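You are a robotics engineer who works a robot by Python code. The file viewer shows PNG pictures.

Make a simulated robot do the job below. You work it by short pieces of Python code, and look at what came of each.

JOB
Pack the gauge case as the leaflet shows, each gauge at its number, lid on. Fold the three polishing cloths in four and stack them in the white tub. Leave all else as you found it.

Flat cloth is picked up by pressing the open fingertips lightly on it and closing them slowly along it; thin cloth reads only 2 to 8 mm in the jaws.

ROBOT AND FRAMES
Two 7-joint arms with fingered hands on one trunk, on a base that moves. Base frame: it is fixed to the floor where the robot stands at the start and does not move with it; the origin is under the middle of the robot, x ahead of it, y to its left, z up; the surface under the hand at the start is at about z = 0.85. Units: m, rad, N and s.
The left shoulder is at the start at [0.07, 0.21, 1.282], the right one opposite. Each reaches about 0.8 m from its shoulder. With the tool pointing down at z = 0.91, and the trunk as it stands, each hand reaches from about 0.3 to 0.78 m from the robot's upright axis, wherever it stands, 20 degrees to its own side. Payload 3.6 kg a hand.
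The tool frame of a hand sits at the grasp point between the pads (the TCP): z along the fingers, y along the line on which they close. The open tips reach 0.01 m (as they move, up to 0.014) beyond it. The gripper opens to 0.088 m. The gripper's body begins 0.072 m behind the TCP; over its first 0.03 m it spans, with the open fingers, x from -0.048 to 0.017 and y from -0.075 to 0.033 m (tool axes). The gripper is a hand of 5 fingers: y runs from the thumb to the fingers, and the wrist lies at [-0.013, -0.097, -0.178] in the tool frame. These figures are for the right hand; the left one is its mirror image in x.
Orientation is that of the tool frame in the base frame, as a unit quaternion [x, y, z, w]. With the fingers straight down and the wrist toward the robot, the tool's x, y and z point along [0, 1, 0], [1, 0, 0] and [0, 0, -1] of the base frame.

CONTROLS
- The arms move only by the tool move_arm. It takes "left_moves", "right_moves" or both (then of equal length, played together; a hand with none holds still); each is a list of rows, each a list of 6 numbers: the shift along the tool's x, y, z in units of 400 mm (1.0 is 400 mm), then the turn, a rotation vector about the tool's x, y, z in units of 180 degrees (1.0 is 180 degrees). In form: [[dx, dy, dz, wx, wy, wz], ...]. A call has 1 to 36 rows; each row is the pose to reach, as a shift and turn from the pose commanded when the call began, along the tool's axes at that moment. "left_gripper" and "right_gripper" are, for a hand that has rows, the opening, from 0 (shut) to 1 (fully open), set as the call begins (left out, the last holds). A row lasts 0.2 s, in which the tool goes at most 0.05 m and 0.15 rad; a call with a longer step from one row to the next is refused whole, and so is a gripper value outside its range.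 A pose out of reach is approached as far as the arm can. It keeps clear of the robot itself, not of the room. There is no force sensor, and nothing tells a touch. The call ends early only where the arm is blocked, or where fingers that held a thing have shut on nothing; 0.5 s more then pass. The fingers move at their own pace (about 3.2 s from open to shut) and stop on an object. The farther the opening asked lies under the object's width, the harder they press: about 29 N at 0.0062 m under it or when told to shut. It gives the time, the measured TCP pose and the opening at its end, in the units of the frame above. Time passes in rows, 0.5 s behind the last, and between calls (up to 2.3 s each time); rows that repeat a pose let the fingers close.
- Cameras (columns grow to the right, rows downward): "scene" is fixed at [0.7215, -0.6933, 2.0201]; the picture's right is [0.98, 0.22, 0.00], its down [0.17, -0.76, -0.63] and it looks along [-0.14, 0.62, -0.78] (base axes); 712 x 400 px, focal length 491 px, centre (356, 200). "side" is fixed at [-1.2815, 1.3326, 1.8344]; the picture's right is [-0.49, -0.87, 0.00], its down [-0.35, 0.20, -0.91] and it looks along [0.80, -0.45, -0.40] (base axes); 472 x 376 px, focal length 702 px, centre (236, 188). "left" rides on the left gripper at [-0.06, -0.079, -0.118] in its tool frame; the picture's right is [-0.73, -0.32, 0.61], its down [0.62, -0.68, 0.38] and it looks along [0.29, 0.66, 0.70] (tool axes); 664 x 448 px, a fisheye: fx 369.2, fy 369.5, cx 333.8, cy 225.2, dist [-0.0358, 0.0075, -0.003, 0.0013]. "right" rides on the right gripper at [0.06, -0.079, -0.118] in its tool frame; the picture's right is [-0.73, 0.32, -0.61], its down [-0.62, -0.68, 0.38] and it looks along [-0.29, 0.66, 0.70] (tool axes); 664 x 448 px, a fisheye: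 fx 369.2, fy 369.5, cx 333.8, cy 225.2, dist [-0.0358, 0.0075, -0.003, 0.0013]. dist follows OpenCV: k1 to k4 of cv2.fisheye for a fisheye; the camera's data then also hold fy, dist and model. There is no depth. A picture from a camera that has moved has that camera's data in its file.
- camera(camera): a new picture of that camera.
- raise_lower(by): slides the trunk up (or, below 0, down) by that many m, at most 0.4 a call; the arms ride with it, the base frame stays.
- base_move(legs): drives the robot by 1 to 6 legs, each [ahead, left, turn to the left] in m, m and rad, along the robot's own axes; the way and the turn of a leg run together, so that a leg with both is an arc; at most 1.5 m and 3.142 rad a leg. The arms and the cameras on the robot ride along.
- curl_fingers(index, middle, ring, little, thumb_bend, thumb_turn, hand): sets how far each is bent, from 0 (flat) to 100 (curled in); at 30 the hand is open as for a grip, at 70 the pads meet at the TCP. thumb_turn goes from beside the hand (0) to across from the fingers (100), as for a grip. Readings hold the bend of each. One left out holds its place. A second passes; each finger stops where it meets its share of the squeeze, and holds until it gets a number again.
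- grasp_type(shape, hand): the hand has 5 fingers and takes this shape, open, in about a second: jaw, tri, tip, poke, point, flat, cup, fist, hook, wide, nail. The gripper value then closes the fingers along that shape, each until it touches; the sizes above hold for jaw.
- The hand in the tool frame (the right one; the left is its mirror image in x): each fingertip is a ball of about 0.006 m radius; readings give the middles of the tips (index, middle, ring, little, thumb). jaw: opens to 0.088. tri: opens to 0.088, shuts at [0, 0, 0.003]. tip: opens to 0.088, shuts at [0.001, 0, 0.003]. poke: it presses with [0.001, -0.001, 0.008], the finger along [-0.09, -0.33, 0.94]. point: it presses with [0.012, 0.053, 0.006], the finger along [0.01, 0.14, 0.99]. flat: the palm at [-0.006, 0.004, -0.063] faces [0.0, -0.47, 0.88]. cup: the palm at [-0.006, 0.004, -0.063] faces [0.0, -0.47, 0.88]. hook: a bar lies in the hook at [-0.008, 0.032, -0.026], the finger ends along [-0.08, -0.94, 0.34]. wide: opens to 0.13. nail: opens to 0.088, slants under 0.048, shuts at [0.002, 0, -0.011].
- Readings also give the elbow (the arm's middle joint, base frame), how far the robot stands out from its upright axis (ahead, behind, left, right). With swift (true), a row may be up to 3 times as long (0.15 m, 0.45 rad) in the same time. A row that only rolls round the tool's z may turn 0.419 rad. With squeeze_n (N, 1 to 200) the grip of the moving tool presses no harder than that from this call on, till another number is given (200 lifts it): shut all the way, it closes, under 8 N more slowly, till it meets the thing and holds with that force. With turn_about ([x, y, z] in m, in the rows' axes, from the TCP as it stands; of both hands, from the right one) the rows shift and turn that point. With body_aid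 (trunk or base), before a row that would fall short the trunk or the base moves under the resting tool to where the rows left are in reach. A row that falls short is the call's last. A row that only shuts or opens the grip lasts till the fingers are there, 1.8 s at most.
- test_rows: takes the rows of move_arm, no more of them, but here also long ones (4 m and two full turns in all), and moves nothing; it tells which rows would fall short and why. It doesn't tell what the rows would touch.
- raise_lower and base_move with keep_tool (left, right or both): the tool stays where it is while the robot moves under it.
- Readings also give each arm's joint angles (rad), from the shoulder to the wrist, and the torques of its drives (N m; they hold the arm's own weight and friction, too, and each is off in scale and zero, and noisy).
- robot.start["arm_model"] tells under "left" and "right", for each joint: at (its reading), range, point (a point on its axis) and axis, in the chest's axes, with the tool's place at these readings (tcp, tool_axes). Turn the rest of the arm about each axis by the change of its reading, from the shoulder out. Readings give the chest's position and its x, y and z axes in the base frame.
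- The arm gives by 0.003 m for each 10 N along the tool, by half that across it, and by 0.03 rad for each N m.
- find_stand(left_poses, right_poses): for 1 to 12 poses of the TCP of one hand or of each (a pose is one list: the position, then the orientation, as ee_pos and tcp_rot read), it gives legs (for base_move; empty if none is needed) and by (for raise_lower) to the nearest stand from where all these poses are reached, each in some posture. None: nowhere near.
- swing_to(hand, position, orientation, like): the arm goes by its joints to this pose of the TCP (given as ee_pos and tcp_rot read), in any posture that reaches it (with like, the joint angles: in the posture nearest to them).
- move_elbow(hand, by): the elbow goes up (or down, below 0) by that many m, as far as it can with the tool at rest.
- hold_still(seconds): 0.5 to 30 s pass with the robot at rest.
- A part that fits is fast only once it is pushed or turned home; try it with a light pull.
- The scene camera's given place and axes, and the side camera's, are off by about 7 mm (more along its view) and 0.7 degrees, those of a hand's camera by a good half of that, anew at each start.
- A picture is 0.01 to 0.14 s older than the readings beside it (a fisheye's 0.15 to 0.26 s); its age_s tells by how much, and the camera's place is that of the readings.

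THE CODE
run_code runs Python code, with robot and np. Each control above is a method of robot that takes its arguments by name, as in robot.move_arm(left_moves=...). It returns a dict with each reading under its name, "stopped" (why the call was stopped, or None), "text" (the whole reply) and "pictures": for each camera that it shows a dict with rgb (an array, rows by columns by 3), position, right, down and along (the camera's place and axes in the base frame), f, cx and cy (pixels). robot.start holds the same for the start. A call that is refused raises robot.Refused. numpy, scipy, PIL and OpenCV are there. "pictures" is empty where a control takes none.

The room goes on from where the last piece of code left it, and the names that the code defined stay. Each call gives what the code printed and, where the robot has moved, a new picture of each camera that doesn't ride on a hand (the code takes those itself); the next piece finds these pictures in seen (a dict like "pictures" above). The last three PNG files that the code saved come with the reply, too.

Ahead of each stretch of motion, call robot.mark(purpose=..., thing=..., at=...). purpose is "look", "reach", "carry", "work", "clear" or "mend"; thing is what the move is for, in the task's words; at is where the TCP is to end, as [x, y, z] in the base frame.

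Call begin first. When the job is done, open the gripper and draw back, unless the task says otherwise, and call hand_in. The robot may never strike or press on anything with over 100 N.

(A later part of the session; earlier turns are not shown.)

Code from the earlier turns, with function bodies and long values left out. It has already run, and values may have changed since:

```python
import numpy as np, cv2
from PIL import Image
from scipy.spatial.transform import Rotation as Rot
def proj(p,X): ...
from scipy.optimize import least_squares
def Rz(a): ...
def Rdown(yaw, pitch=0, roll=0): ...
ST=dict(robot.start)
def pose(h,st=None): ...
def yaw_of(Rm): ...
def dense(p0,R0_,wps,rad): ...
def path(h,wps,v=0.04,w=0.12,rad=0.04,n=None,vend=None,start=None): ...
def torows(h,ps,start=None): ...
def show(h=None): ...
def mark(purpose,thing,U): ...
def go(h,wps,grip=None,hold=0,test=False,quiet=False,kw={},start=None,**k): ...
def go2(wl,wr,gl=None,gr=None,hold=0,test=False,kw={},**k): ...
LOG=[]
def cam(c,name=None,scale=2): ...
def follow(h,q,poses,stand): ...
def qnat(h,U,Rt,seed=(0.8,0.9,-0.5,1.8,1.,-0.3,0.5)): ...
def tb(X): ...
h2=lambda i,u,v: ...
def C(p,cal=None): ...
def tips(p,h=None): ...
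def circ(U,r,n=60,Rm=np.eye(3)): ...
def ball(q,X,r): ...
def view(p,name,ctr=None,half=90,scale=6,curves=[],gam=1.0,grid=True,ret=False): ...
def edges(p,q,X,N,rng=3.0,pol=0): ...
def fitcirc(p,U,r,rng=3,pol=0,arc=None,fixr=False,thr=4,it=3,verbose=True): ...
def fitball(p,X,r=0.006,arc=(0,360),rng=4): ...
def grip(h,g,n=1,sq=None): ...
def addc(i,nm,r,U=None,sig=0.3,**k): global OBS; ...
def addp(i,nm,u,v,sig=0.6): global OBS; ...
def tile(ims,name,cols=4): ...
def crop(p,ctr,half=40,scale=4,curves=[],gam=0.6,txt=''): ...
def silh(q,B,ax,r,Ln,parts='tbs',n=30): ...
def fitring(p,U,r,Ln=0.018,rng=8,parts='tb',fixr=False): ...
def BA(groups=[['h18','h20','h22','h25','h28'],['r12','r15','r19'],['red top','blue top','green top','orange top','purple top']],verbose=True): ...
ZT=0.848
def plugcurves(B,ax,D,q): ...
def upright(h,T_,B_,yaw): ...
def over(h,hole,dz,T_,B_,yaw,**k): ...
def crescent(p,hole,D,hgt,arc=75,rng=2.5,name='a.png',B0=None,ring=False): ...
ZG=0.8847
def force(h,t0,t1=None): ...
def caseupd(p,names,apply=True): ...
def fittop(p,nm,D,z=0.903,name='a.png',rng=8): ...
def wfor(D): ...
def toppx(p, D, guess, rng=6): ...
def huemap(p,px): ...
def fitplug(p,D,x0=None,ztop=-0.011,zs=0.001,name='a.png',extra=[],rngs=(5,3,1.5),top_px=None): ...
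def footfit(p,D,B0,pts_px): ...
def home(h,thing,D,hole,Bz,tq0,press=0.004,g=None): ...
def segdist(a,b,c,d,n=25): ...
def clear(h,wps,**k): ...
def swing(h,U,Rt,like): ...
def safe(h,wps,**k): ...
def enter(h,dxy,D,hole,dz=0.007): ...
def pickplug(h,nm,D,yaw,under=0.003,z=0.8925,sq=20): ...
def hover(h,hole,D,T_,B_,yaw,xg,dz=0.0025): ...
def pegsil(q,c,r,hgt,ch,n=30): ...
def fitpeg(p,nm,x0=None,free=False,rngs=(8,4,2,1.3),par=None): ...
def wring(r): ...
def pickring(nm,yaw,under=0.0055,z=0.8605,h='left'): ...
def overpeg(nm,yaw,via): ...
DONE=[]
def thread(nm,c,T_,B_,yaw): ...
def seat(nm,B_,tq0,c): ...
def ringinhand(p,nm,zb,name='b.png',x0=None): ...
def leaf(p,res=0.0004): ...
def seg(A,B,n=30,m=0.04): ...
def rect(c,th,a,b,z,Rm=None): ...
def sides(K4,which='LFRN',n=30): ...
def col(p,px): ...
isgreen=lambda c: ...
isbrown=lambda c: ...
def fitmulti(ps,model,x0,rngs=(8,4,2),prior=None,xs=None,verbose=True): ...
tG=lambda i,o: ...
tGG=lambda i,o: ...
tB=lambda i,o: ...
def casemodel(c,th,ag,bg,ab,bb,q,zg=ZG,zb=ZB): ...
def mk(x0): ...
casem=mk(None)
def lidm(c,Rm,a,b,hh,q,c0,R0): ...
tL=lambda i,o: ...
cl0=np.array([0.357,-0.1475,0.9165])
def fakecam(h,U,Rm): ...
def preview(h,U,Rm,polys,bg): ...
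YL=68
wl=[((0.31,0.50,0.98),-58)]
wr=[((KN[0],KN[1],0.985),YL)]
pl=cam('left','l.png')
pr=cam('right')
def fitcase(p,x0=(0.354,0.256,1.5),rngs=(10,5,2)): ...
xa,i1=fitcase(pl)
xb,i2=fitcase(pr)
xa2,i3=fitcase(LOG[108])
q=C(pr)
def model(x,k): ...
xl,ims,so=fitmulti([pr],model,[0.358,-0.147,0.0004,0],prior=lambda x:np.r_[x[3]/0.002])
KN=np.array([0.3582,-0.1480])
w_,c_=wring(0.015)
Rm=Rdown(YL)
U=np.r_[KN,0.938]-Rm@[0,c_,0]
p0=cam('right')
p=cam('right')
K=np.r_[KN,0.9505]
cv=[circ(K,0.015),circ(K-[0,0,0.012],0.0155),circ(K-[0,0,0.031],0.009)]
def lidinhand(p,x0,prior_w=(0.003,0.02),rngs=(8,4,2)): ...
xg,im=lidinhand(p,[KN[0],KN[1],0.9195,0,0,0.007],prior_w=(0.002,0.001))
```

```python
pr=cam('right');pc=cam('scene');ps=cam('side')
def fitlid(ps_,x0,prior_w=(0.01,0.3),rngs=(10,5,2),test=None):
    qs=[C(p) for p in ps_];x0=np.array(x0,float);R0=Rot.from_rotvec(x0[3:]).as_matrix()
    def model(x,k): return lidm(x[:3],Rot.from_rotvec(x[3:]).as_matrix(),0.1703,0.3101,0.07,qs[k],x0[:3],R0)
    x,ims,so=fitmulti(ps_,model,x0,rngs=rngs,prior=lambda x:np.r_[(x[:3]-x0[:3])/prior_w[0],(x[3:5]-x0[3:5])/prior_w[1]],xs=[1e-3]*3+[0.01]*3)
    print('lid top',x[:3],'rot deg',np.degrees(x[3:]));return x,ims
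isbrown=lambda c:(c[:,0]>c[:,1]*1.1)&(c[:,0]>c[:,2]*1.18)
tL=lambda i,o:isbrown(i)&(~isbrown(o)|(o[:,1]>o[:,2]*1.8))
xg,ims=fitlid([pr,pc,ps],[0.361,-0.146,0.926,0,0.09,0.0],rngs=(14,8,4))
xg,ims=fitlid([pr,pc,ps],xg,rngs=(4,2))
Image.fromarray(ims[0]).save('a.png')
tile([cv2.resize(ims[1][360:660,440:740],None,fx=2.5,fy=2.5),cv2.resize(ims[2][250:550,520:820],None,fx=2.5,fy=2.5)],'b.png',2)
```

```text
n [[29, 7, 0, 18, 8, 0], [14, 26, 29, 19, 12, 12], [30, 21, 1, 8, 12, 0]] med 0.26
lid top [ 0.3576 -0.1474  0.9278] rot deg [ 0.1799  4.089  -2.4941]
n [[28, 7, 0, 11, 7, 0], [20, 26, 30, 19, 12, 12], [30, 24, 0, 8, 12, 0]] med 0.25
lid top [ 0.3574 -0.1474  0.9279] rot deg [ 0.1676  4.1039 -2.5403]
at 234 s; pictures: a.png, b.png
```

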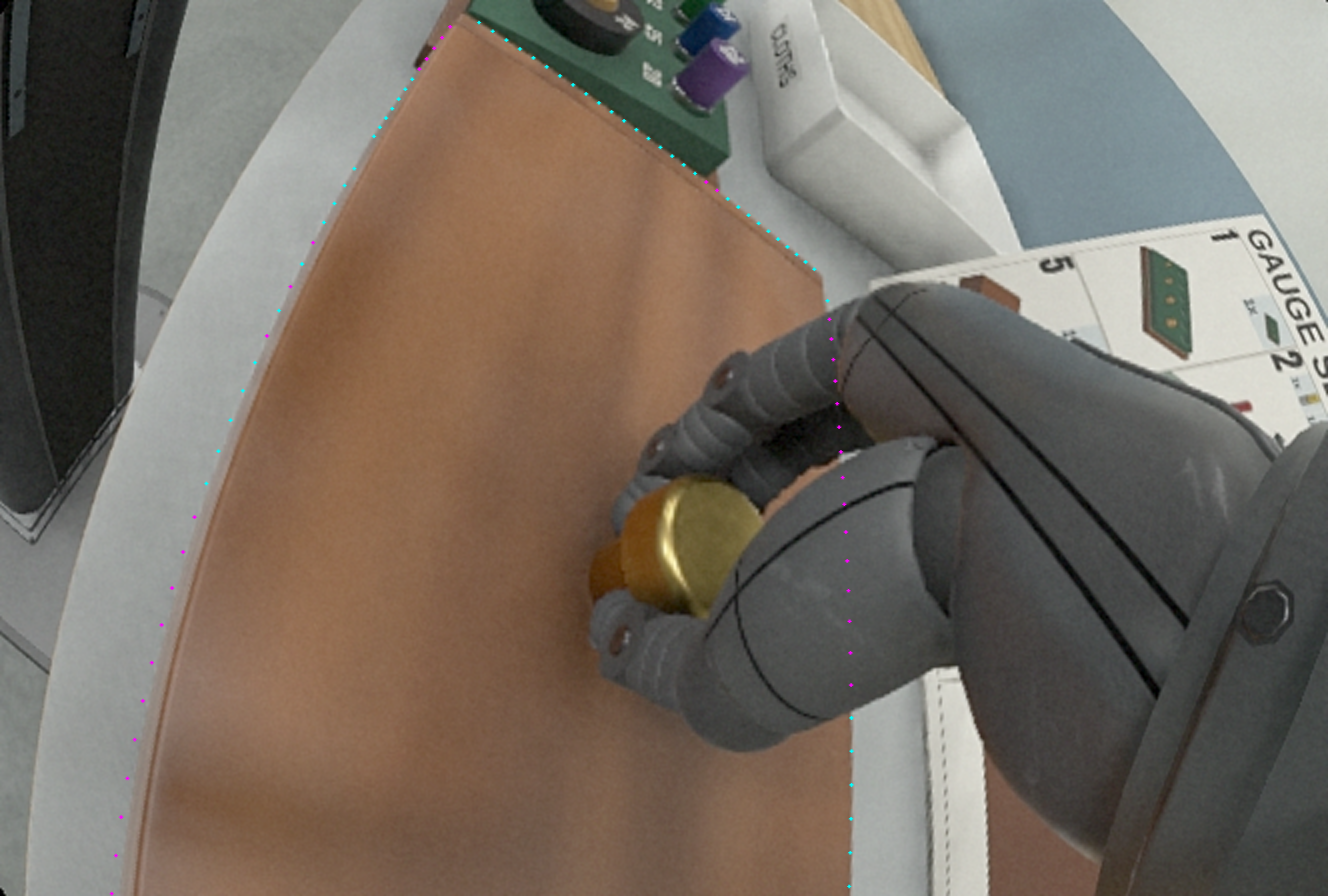

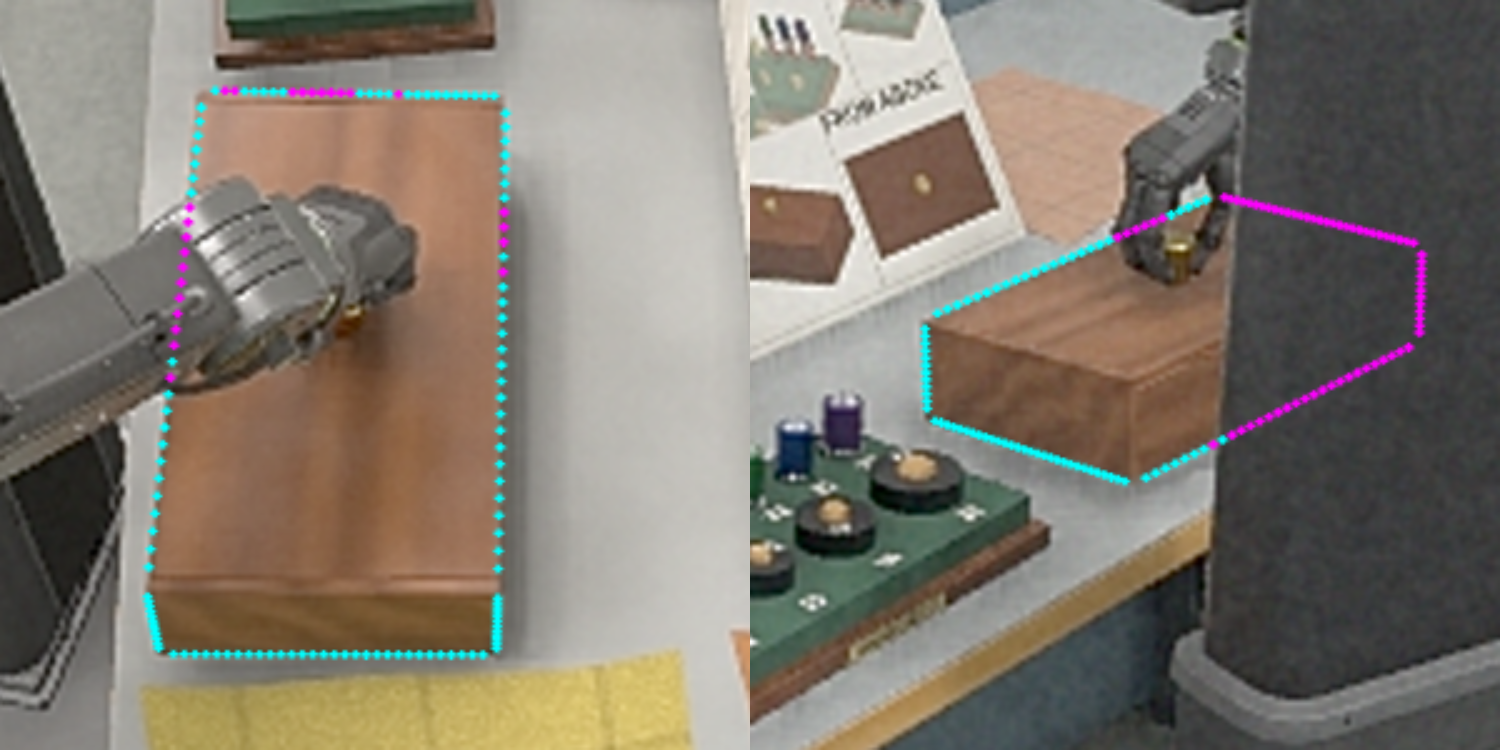

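```python
CS=np.array([0.355,0.2495]);CY=2.1
mark('carry','lid',np.r_[CS,0.947])
a,Rm=pose('right')
safe('right',[(a+[0,0,0.087],Rm)],v=0.02)
pr=cam('right');pr=cam('right');pc=cam('scene');ps=cam('side');pl=cam('left')
x0=xg.copy();x0[2]+=0.087
xg2,ims=fitlid([pr,pc,ps],x0,rngs=(12,6,3,2))
Image.fromarray(ims[0]).save('a.png')
tile([cv2.resize(ims[1][320:620,420:720],None,fx=2.5,fy=2.5),cv2.resize(ims[2][220:520,520:820],None,fx=2.5,fy=2.5)],'b.png',2)
print(ST['right_fingertips'])
```

```text
right uvz [ 0.3584 -0.1488  1.0254] yaw 68.0 z-axis [ 0.0005 -0.0044 -1.    ] grip 0.0216 q [0.358, 1.227, -1.089, 2.375, 1.124, -0.778, -0.506] elbow [ 0.127 -0.436  1.282]
t 235.6 base [0.1213, 0.1096, -0.002] chest [0.1238, 0.1111, 1.3967] stopped None
n [[25, 8, 0, 8, 9, 0], [18, 25, 30, 19, 7, 12], [30, 7, 4, 10, 0, 0]] med 0.37
lid top [ 0.3592 -0.1451  1.0086] rot deg [12.4889 -1.8827  1.2456]
[[0.0085, 0.0173, 0.0026], [-0.0066, 0.0179, 0.0043], [-0.0208, -0.0042, -0.0551], [-0.0308, -0.0052, -0.0588], [0.0003, -0.017, 0.0023]]
at 236 s; pictures: scene, side, a.png, b.png
```

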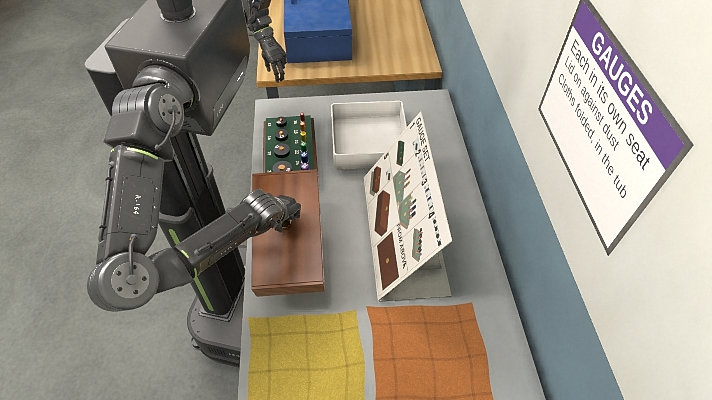

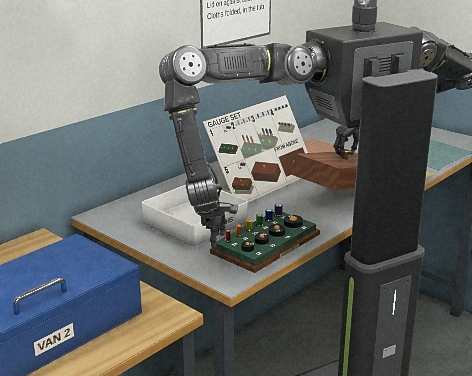

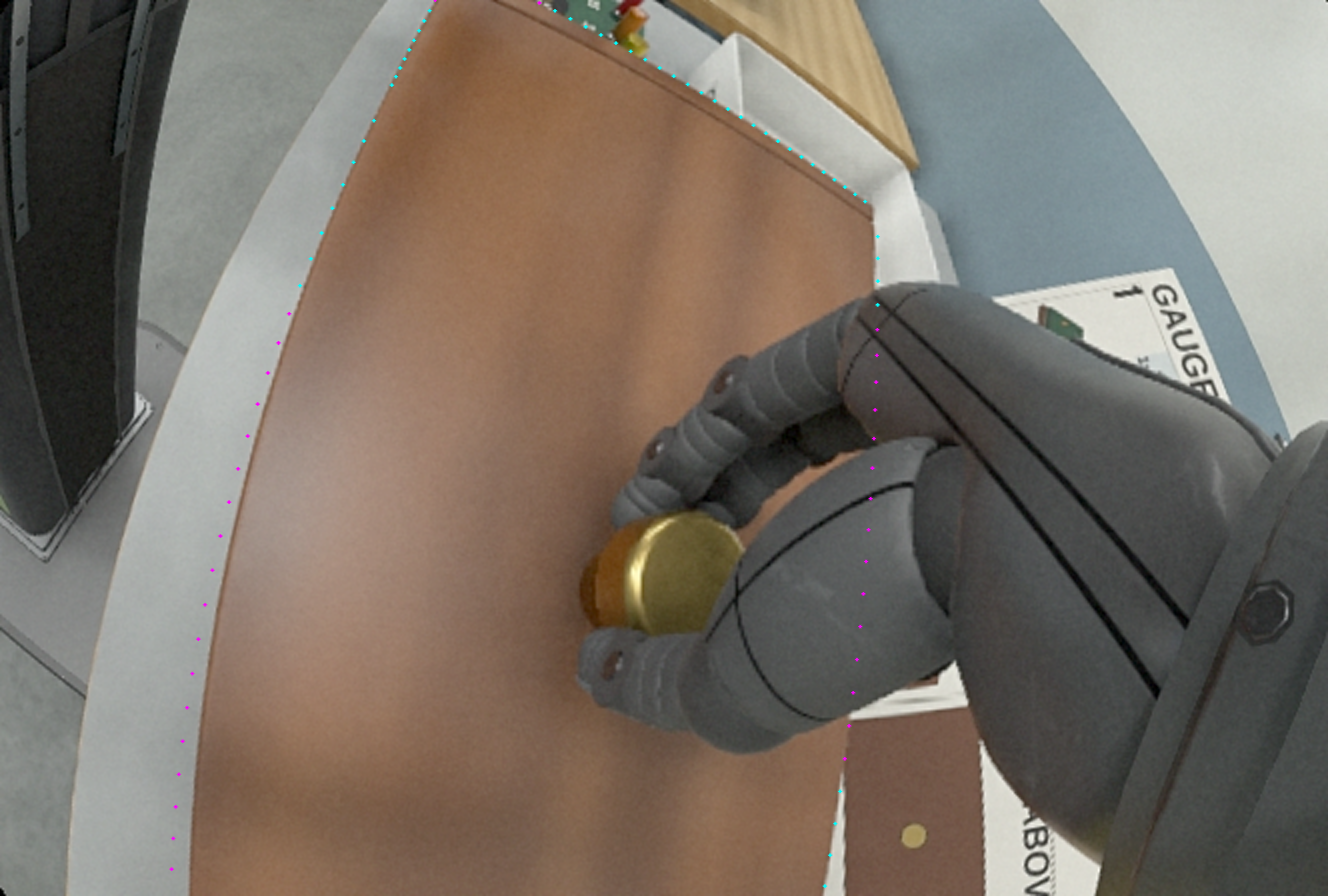

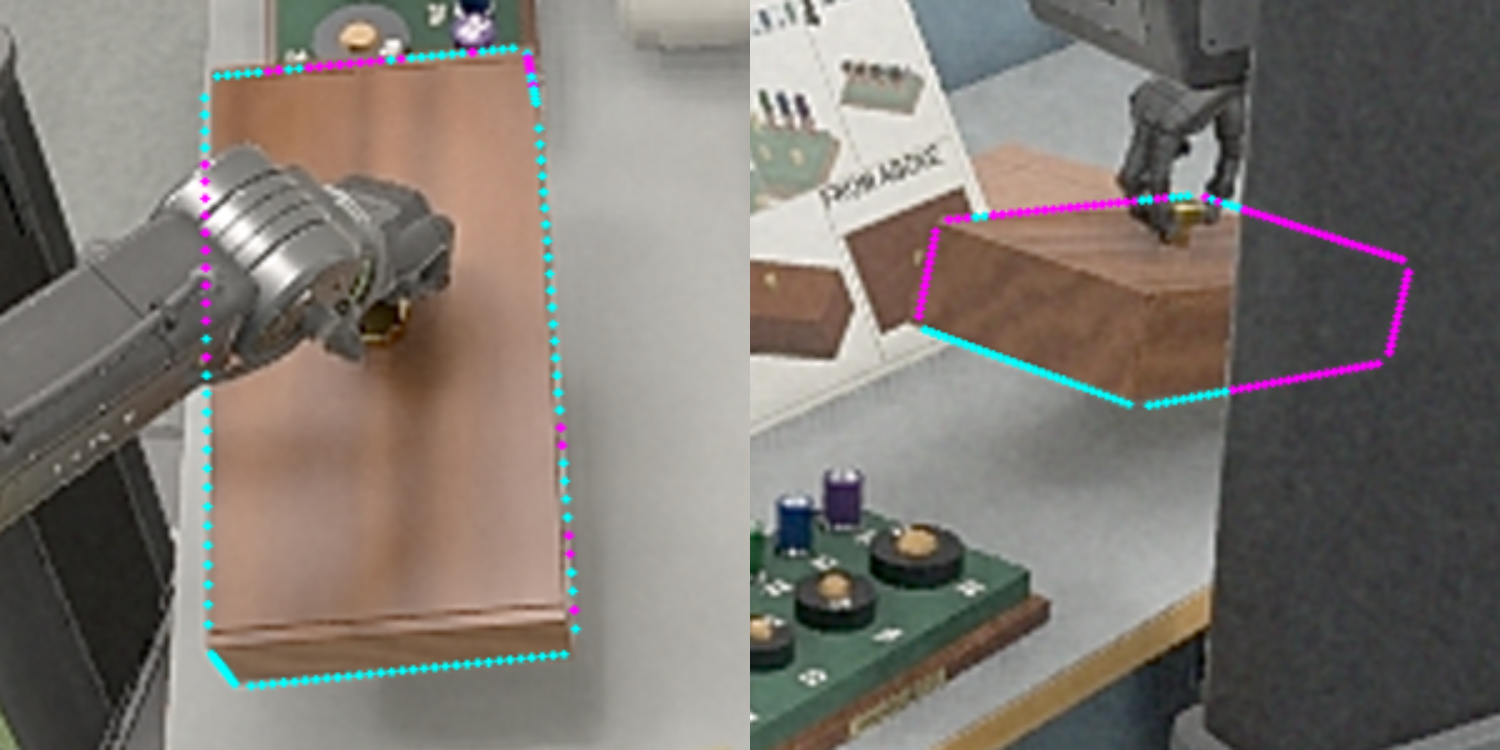

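```python
print([(p['id'],p['cam'],round(p['st']['t'],1)) for p in LOG[108:]])
Z=np.array([0,0,1.]);ps_=[LOG[112],LOG[113]];qs_=[C(p) for p in ps_]
tK=lambda i,o:(i[:,1]>i[:,2]*1.35)&(o[:,1]<o[:,2]*1.35)&(o[:,0]>o[:,2]*1.3)
def model(x,k):
    o=silh(qs_[k],np.r_[x[:2],x[3]],Z,x[2],x[4]-x[3],'tb',40);o=[a+(tK,) for a in o];return o
xk,ims,so=fitmulti(ps_,model,[0.358,-0.148,0.0153,0.937,0.948],rngs=(6,3,2));print(xk)
K=np.r_[xk[:2],xk[4]]
tile([crop(p,K,60,6,[circ(K,xk[2]),circ(np.r_[K[:2],xk[3]],xk[2]),circ(np.r_[K[:2],0.919],0.009)],0.7) for p in ps_],'a.png',2)
```

```text
[(108, 'left', 229.0), (109, 'left', 231.2), (110, 'left', 231.2), (111, 'right', 231.2), (112, 'right', 231.2), (113, 'right', 232.5), (114, 'right', 233.8), (115, 'right', 233.8), (116, 'scene', 233.8), (117, 'side', 233.8), (118, 'right', 235.6), (119, 'right', 235.6), (120, 'scene', 235.6), (121, 'side', 235.6), (122, 'left', 235.6)]
n [[0, 0], [1, 0]] med 0.00
[ 0.3519 -0.1562  0.0182  0.9454  0.9549]
at 236 s; pictures: a.png
```

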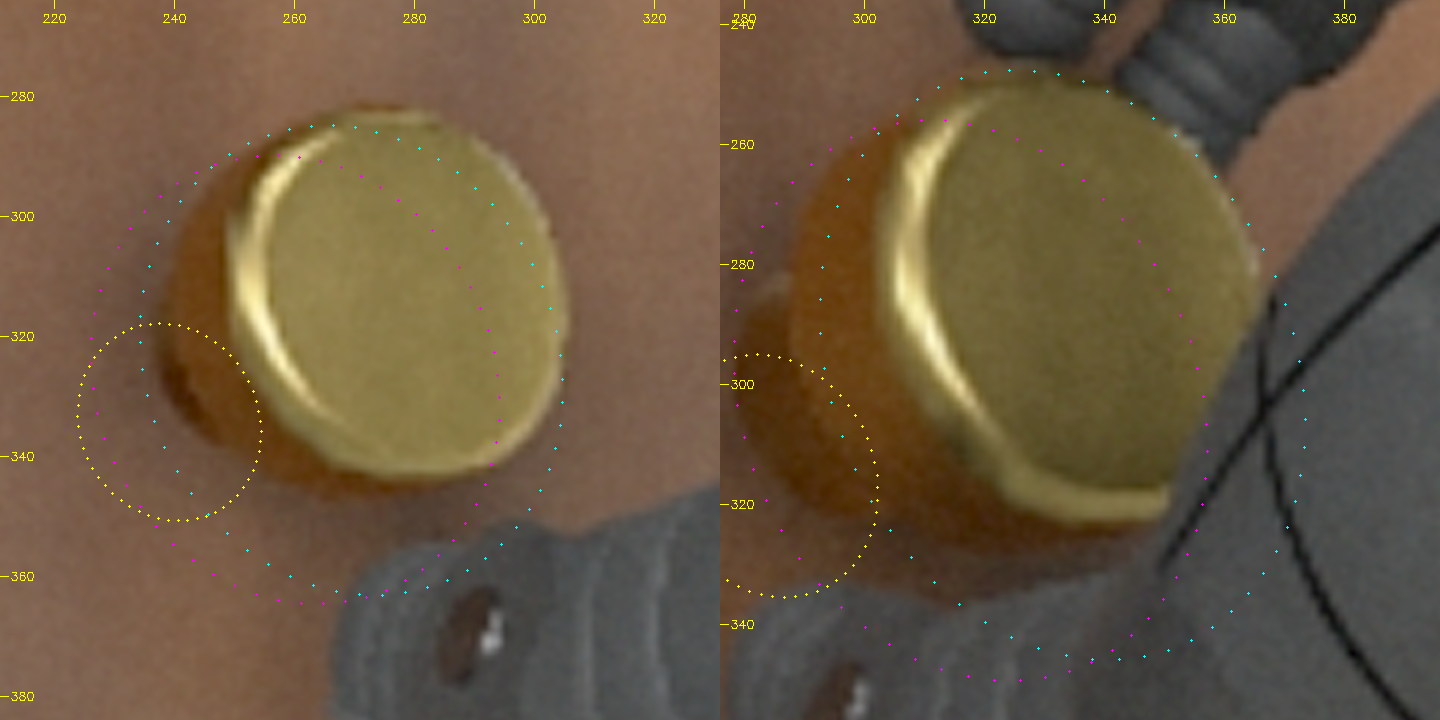

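```python
def px(x0,y0,pts,off): return np.array([[x0+(a-off)/6,y0+b/6] for a,b in pts])
# crop origins from the tick marks
o1=(220-54/6,280-96/6);o2=(280-24/6,240-24/6)
top1=px(*o1,[(400,110),(470,128),(530,185),(562,260),(567,320),(552,390),(505,445)],0);bot1=px(*o1,[(215,175),(180,235),(163,300),(290,475),(350,495),(400,498)],0)
top2=px(*o2,[(1050,81),(1120,96),(1190,145),(1240,215),(1258,275)],720);bot2=px(*o2,[(870,135),(815,205),(793,280),(795,350),(830,440),(890,505),(1000,548),(1060,548)],720)
def dist(q,pts,c,r_):
    t=np.linspace(0,2*np.pi,1500);a=proj(q,c+r_*np.stack([np.cos(t),np.sin(t),0*t],1));dd=np.linalg.norm(pts[:,None]-a[None],axis=2);k=dd.argmin(1)
    return dd.min(1)*np.sign(((pts-a[k])*(a[k]-a.mean(0))).sum(1))
def rs(x): return np.r_[dist(qs_[0],top1,np.r_[x[:2],x[4]],x[2]),dist(qs_[0],bot1,np.r_[x[:2],x[3]],x[2]),dist(qs_[1],top2,np.r_[x[:2],x[4]],x[2]),dist(qs_[1],bot2,np.r_[x[:2],x[3]],x[2])]
so=least_squares(rs,[0.358,-0.148,0.0153,0.937,0.948],x_scale=1e-3,diff_step=1e-4);xk=so.x;print(xk,np.round(so.fun,1))
K=np.r_[xk[:2],xk[4]]
tile([crop(p,K,60,6,[circ(K,xk[2]),circ(np.r_[K[:2],xk[3]],xk[2]),circ(np.r_[K[:2],0.918],0.009)],0.7) for p in ps_],'a.png',2)
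```

```text
[ 0.3621 -0.1458  0.0162  0.9303  0.9422] [-1.   0.5  0.7  0.4 -0.  -0.1 -0.8  0.5  0.2  1.4 -0.9  0.1  1.8 -2.1
 -0.8  0.3  0.9  0.3  1.  -0.3  0.   0.4  0.2 -0.6 -1.3  0.1]
at 236 s; pictures: a.png
```

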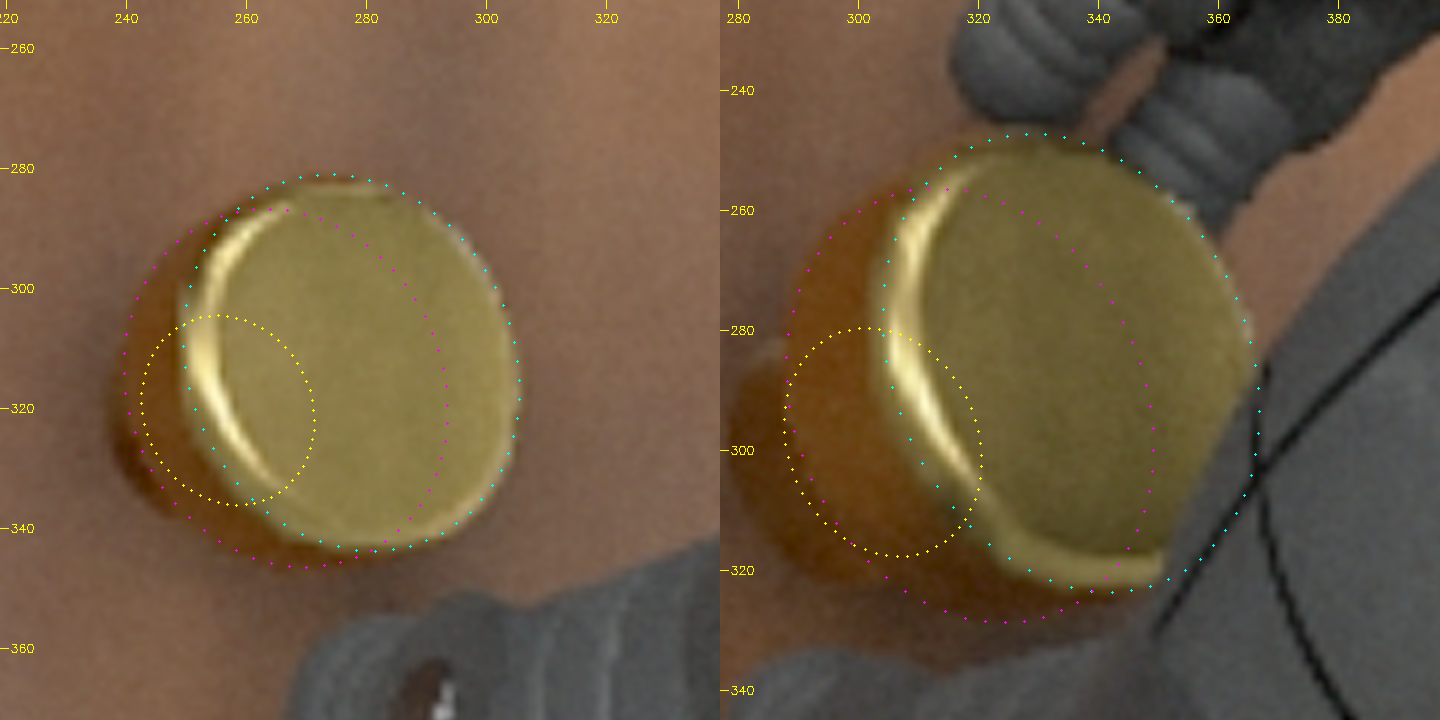

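```python
def handfor(xl_now,c,yaw,h='right',st=None):
    a,Rm=pose(h,st) if st else pose(h);Rl=Rot.from_rotvec(xl_now[3:]).as_matrix();M=Rz(yaw)@Rl.T
    return np.array(c)+M@(a-xl_now[:3]),M@Rm
U,Rm=handfor(xg2,[0.358,-0.14,0.917],1.5);print(U)
mark('mend','lid',U)
safe('right',[(U+[0,0,0.035],Rm),(U,Rm)],v=0.02,w=0.06,vend=(0.008,0.02))
pr=cam('right');pc=cam('scene');ps=cam('side')
xg3,ims=fitlid([pr,pc,ps],[0.358,-0.14,0.918,0,0,0.026],rngs=(12,6,3,2));Image.fromarray(ims[0]).save('a.png')
```

```text
[ 0.3577 -0.1399  0.9343]
right uvz [ 0.3605 -0.1331  0.9659] yaw 68.0 z-axis [-0.0156 -0.1886 -0.9819] grip 0.0234 q [0.311, 1.005, -1.164, 2.276, 0.752, -0.974, -0.349] elbow [ 0.148 -0.406  1.222]
t 238.8 base [0.1214, 0.1096, -0.002] chest [0.1225, 0.1112, 1.3966] stopped stopped in row 8 (right hand): the arm was blocked; the commanded pose is now the measured one
['t: 238.8', 'left_ee_pos: [0.1506, 0.5699, 0.9802]', 'left_tcp_rot: [0.91, 0.415, 0.002, -0.001]']
Traceback (most recent call last):
  File "code118", line 6, in <module>
    safe('right',[(U+[0,0,0.035],Rm),(U,Rm)],v=0.02,w=0.06,vend=(0.008,0.02))
    ~~~~^^^^^^^^^^^^^^^^^^^^^^^^^^^^^^^^^^^^^^^^^^^^^^^^^^^^^^^^^^^^^^^^^^^^^
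  File "code47", line 9, in safe
    return go(h,wps,**k)
  File "code9", line 65, in go
    if r['stopped']: print(r['text'].split('\n')[0:3]);raise RuntimeError('stopped: '+str(r['stopped']))
                                                       ^^^^^^^^^^^^^^^^^^^^^^^^^^^^^^^^^^^^^^^^^^^^^^^^^
RuntimeError: stopped: stopped in row 8 (right hand): the arm was blocked; the commanded pose is now the measured one
at 239 s; pictures: scene, side
```

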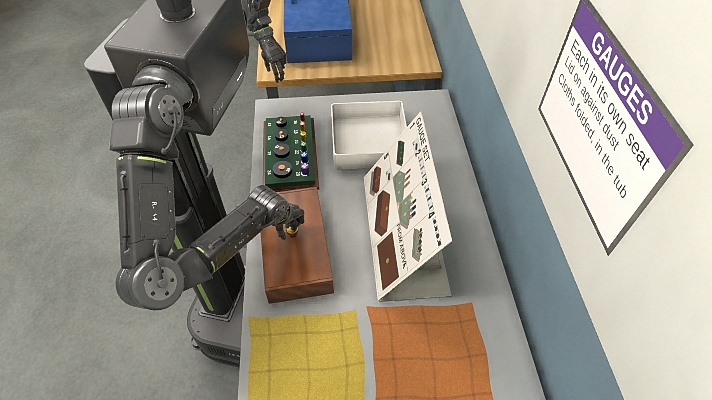

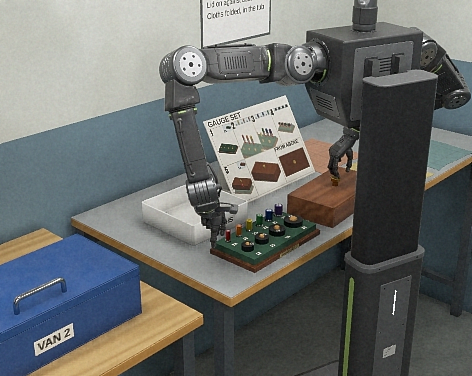

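```python
print(ST['text'])
pr=cam('right','r.png');pc=cam('scene');ps=cam('side');pl=cam('left','l.png')
tile([crop(pc,(310,215),(90,110),4,[],0.8),crop(ps,(300,200),(90,110),4,[],0.8)],'a.png',2)
```

```text
t: 238.8
left_ee_pos: [0.1506, 0.5699, 0.9802]
left_tcp_rot: [0.91, 0.415, 0.002, -0.001]
left_grip_width: 0.0549
left_shape: tri
left_bend: [45.0, 45.0, 95.0, 96.0, 44.0, 99.0]
left_fingertips: [[-0.0072, 0.0334, 0.0027], [0.0072, 0.0327, 0.0037], [0.0208, -0.0054, -0.0465], [0.0309, -0.0068, -0.0526], [0.0006, -0.0344, 0.0034]]
left_joint angles: [-0.314, 1.766, -1.662, 1.815, -2.049, -0.958, 2.77]
left_joint torques: [-0.02, 16.94, -3.16, 0.23, -0.09, -0.47, -0.12]
left_elbow: [0.2, 0.627, 1.427]
right_ee_pos: [0.3837, -0.0219, 0.9659]
right_tcp_rot: [0.041, 0.995, -0.092, 0.024]
right_grip_width: 0.0234
right_shape: tri
right_bend: [52.0, 52.0, 95.0, 96.0, 61.0, 100.0]
right_fingertips: [[0.0078, 0.0242, 0.0044], [-0.0064, 0.0244, 0.0046], [-0.0214, -0.006, -0.047], [-0.0317, -0.0065, -0.0513], [0.0, -0.0169, 0.003]]
right_joint angles: [0.311, 1.005, -1.164, 2.276, 0.752, -0.974, -0.349]
right_joint torques: [2.38, 4.63, 1.48, 1.53, 0.05, -0.34, 0.05]
right_elbow: [0.26, -0.345, 1.222]
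right joints allow a turn about the tool's z of: [2.269, -3.142]
trunk travel left (down, up): [-0.933, 0.007]
robot x, y, heading: [0.1214, 0.1096, -0.002]
stands out: [0.31, 0.27, 0.59, 0.52]
chest position: [0.1225, 0.1112, 1.3966]
chest axes: [[1.0, -0.0013, 0.0001], [0.0013, 1.0, -0.0006], [-0.0001, 0.0006, 1.0]]
stopped in row 8 (right hand): the arm was blocked; the commanded pose is now the measured one
at 239 s; pictures: r.png, l.png, a.png
```

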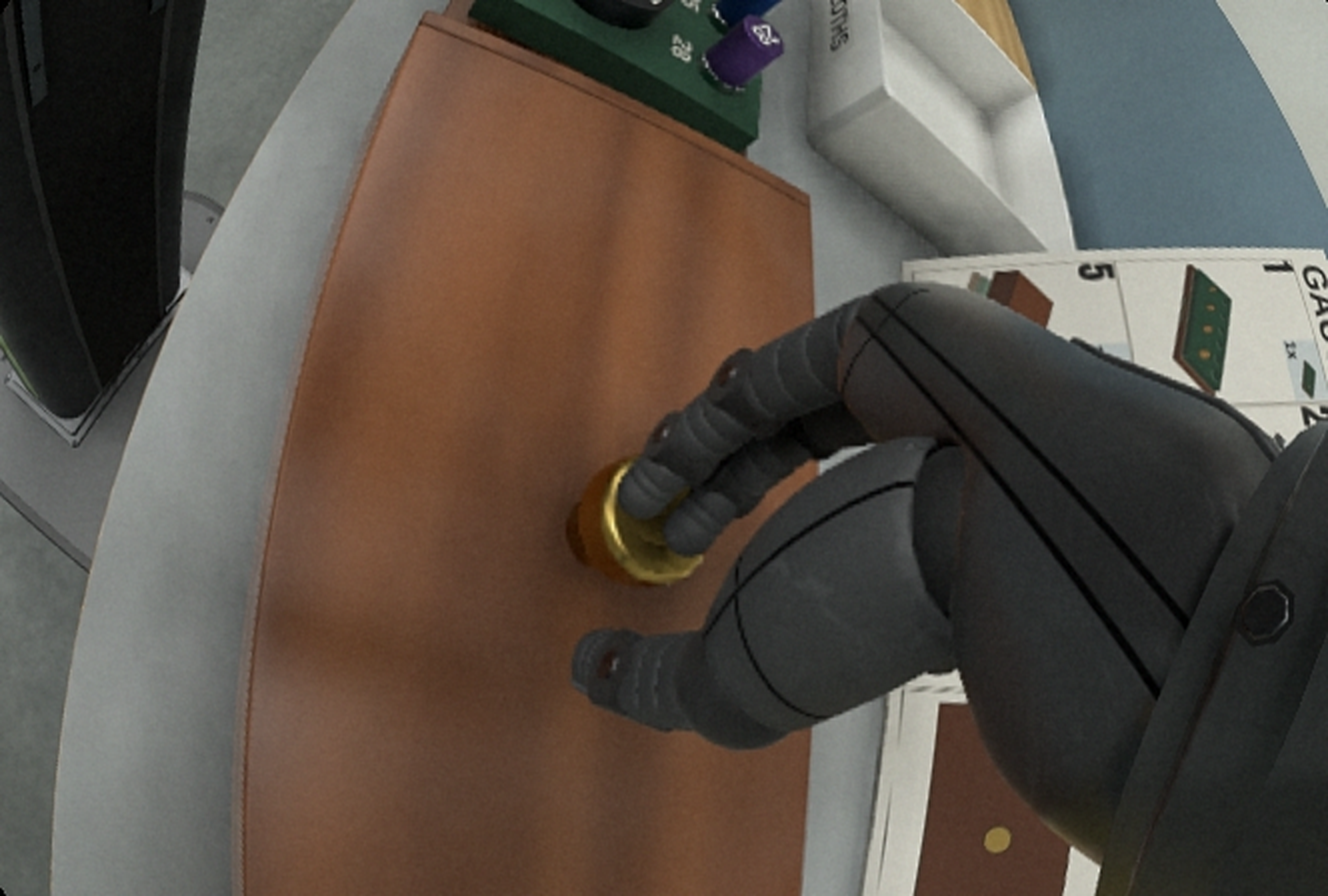

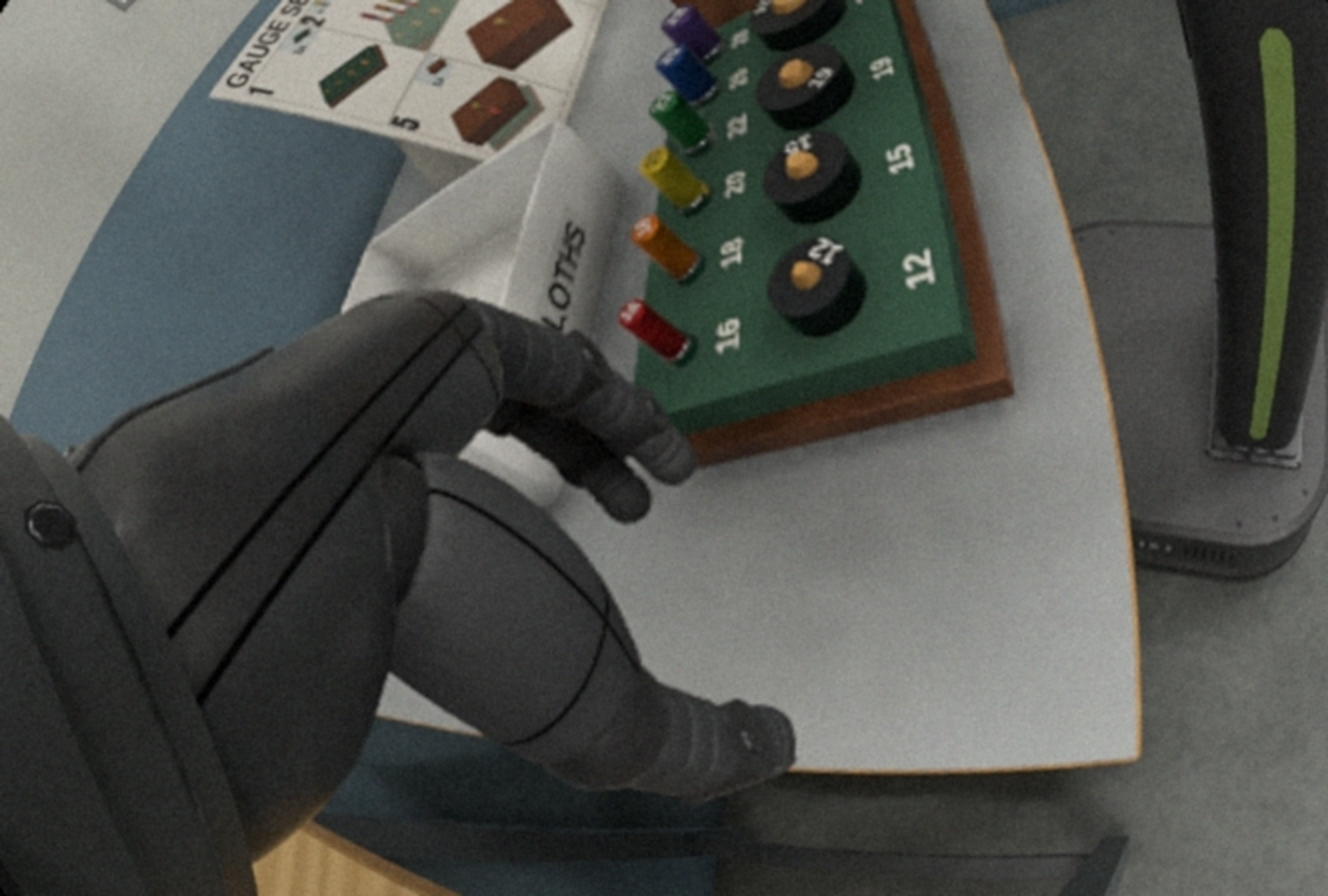

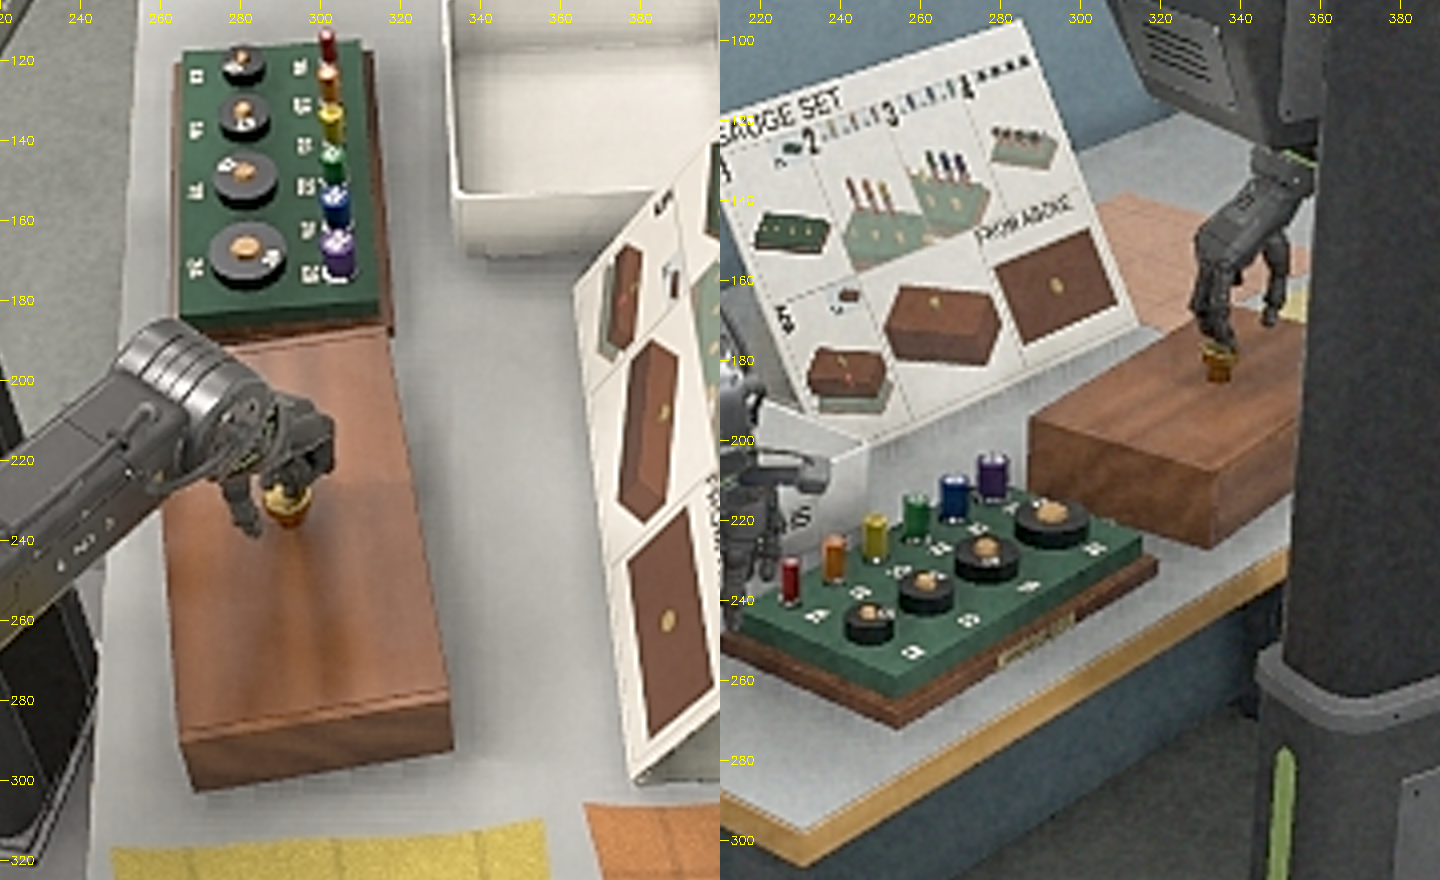

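```python
def fitflat(ps_,x0,rngs=(12,6,3,2)):
    qs=[C(p) for p in ps_];c0=np.r_[x0[:2],0.918];R0=Rz(x0[2])
    def model(x,k): return lidm(np.r_[x[:2],0.918+x[3]],Rz(x[2]*1000),0.1703,0.3101,0.07,qs[k],c0,R0)
    x,ims,so=fitmulti(ps_,model,[x0[0],x0[1],x0[2]/1000,0.001],rngs=rngs,prior=lambda x:np.r_[(x[3]-0.001)/0.001]);x=x*[1,1,1000,1000];print('lid',x);return x,ims
xf,ims=fitflat([pc,ps],[0.375,-0.113,7])
xf,ims=fitflat([pr],xf,rngs=(8,4,2));Image.fromarray(ims[0]).save('a.png')
K=np.r_[xf[:2],0.9485]
Image.fromarray(crop(pr,K,60,6,[circ(K,0.0155),circ(K-[0,0,0.011],0.0155),circ(K-[0,0,0.029],0.009)],0.7)).save('b.png')
for i in(112,113,114,118): print(i,LOG[i]['st']['right_joint torques'],LOG[i]['st']['right_joint angles'])
```

```text
n [[1, 25, 30, 17, 12, 12], [23, 21, 9, 14, 12, 0]] med 0.27
lid [ 0.3708 -0.1121  5.3991  2.1532]
n [[27, 13, 0, 17, 12, 0]] med 0.12
lid [ 0.372  -0.1117  6.3509  1.7397]
112 [5.85, 4.89, 3.1, 2.88, 0.36, 0.12, 0.0] [0.316, 1.161, -1.136, 2.262, 1.079, -0.717, -0.565]
113 [4.98, 5.99, 3.43, 3.37, 0.21, 0.16, -0.06] [0.279, 1.093, -1.18, 2.115, 1.077, -0.642, -0.663]
114 [5.9, 5.99, 3.8, 3.85, 0.5, 0.33, 0.05] [0.278, 1.094, -1.182, 2.112, 1.084, -0.632, -0.674]
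118 [6.25, 5.32, 4.2, 4.53, 0.57, 0.73, 0.05] [0.358, 1.227, -1.089, 2.375, 1.124, -0.778, -0.506]
at 239 s; pictures: a.png, b.png
```

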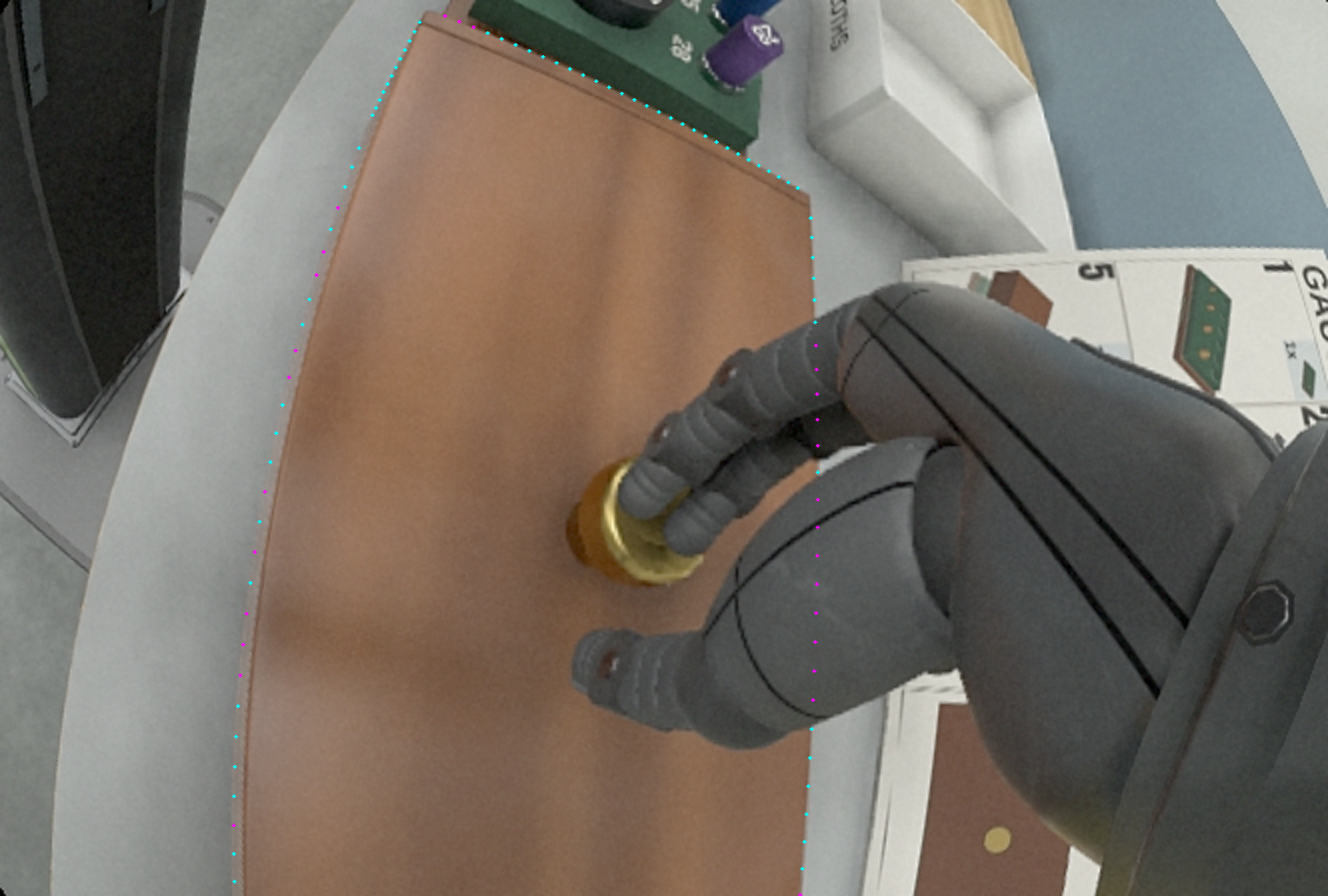

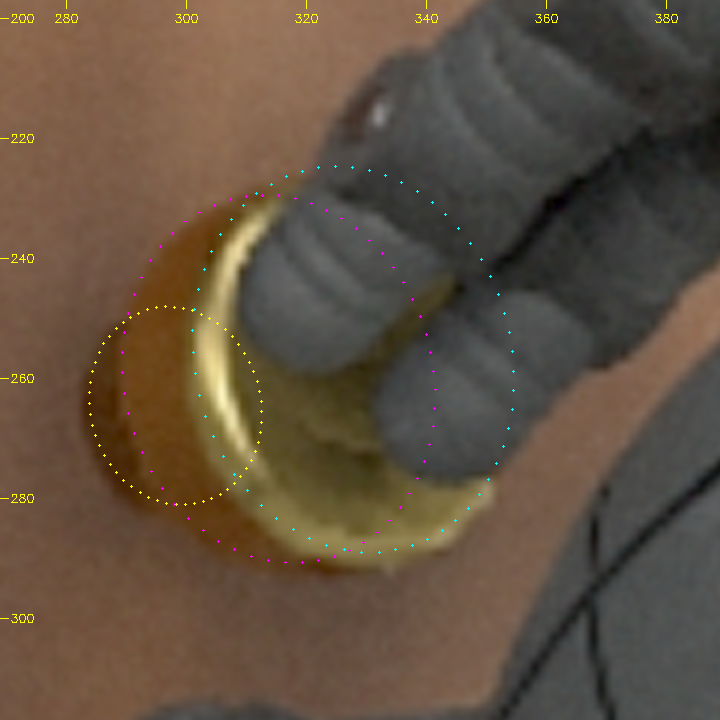

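```python
KN=np.array([0.3718,-0.1119]);YL=72;w_,c_=wring(0.0157);Rm=Rdown(YL);U=np.r_[KN,0.9455]-Rm@[0,c_,0]
mark('mend','lid',U)
a,R0_=pose('right')
safe('right',[(a+[0.002,0.004,0.012],R0_),(U+[0,0,0.03],Rm),(U,Rm)],v=0.014,w=0.08,grip=0.046/0.088,rad=0.01)
p0=cam('right');p0=cam('right')
xf,ims=fitflat([p0],xf,rngs=(8,4,2))
K=np.r_[xf[:2],0.9485];a,Rm=pose('right');print('knob in tool',Rm.T@(K-a),'want y',c_)
tp=[a+Rm@np.array(ST['right_fingertips'][i]) for i in(0,1,4)]
Image.fromarray(crop(p0,K,(85,65),6,[circ(K,0.0155),circ(K-[0,0,0.011],0.0155),circ(K-[0,0,0.029],0.009)]+[circ(t_,0.006) for t_ in tp],0.7)).save('b.png')
```

```text
right uvz [ 0.3712 -0.1139  0.9436] yaw 71.9 z-axis [-0.0018 -0.0057 -1.    ] grip 0.0465 q [0.321, 0.977, -1.19, 2.121, 1.014, -0.759, -0.62] elbow [ 0.152 -0.401  1.216]
t 240.8 base [0.1213, 0.1096, -0.002] chest [0.1235, 0.1115, 1.3967] stopped None
n [[29, 9, 0, 24, 12, 0]] med 0.15
lid [ 0.3714 -0.112   6.0933  1.2056]
knob in tool [ 0.0004  0.0019 -0.0049] want y 0.0006323681804441591
at 241 s; pictures: scene, side, b.png
```

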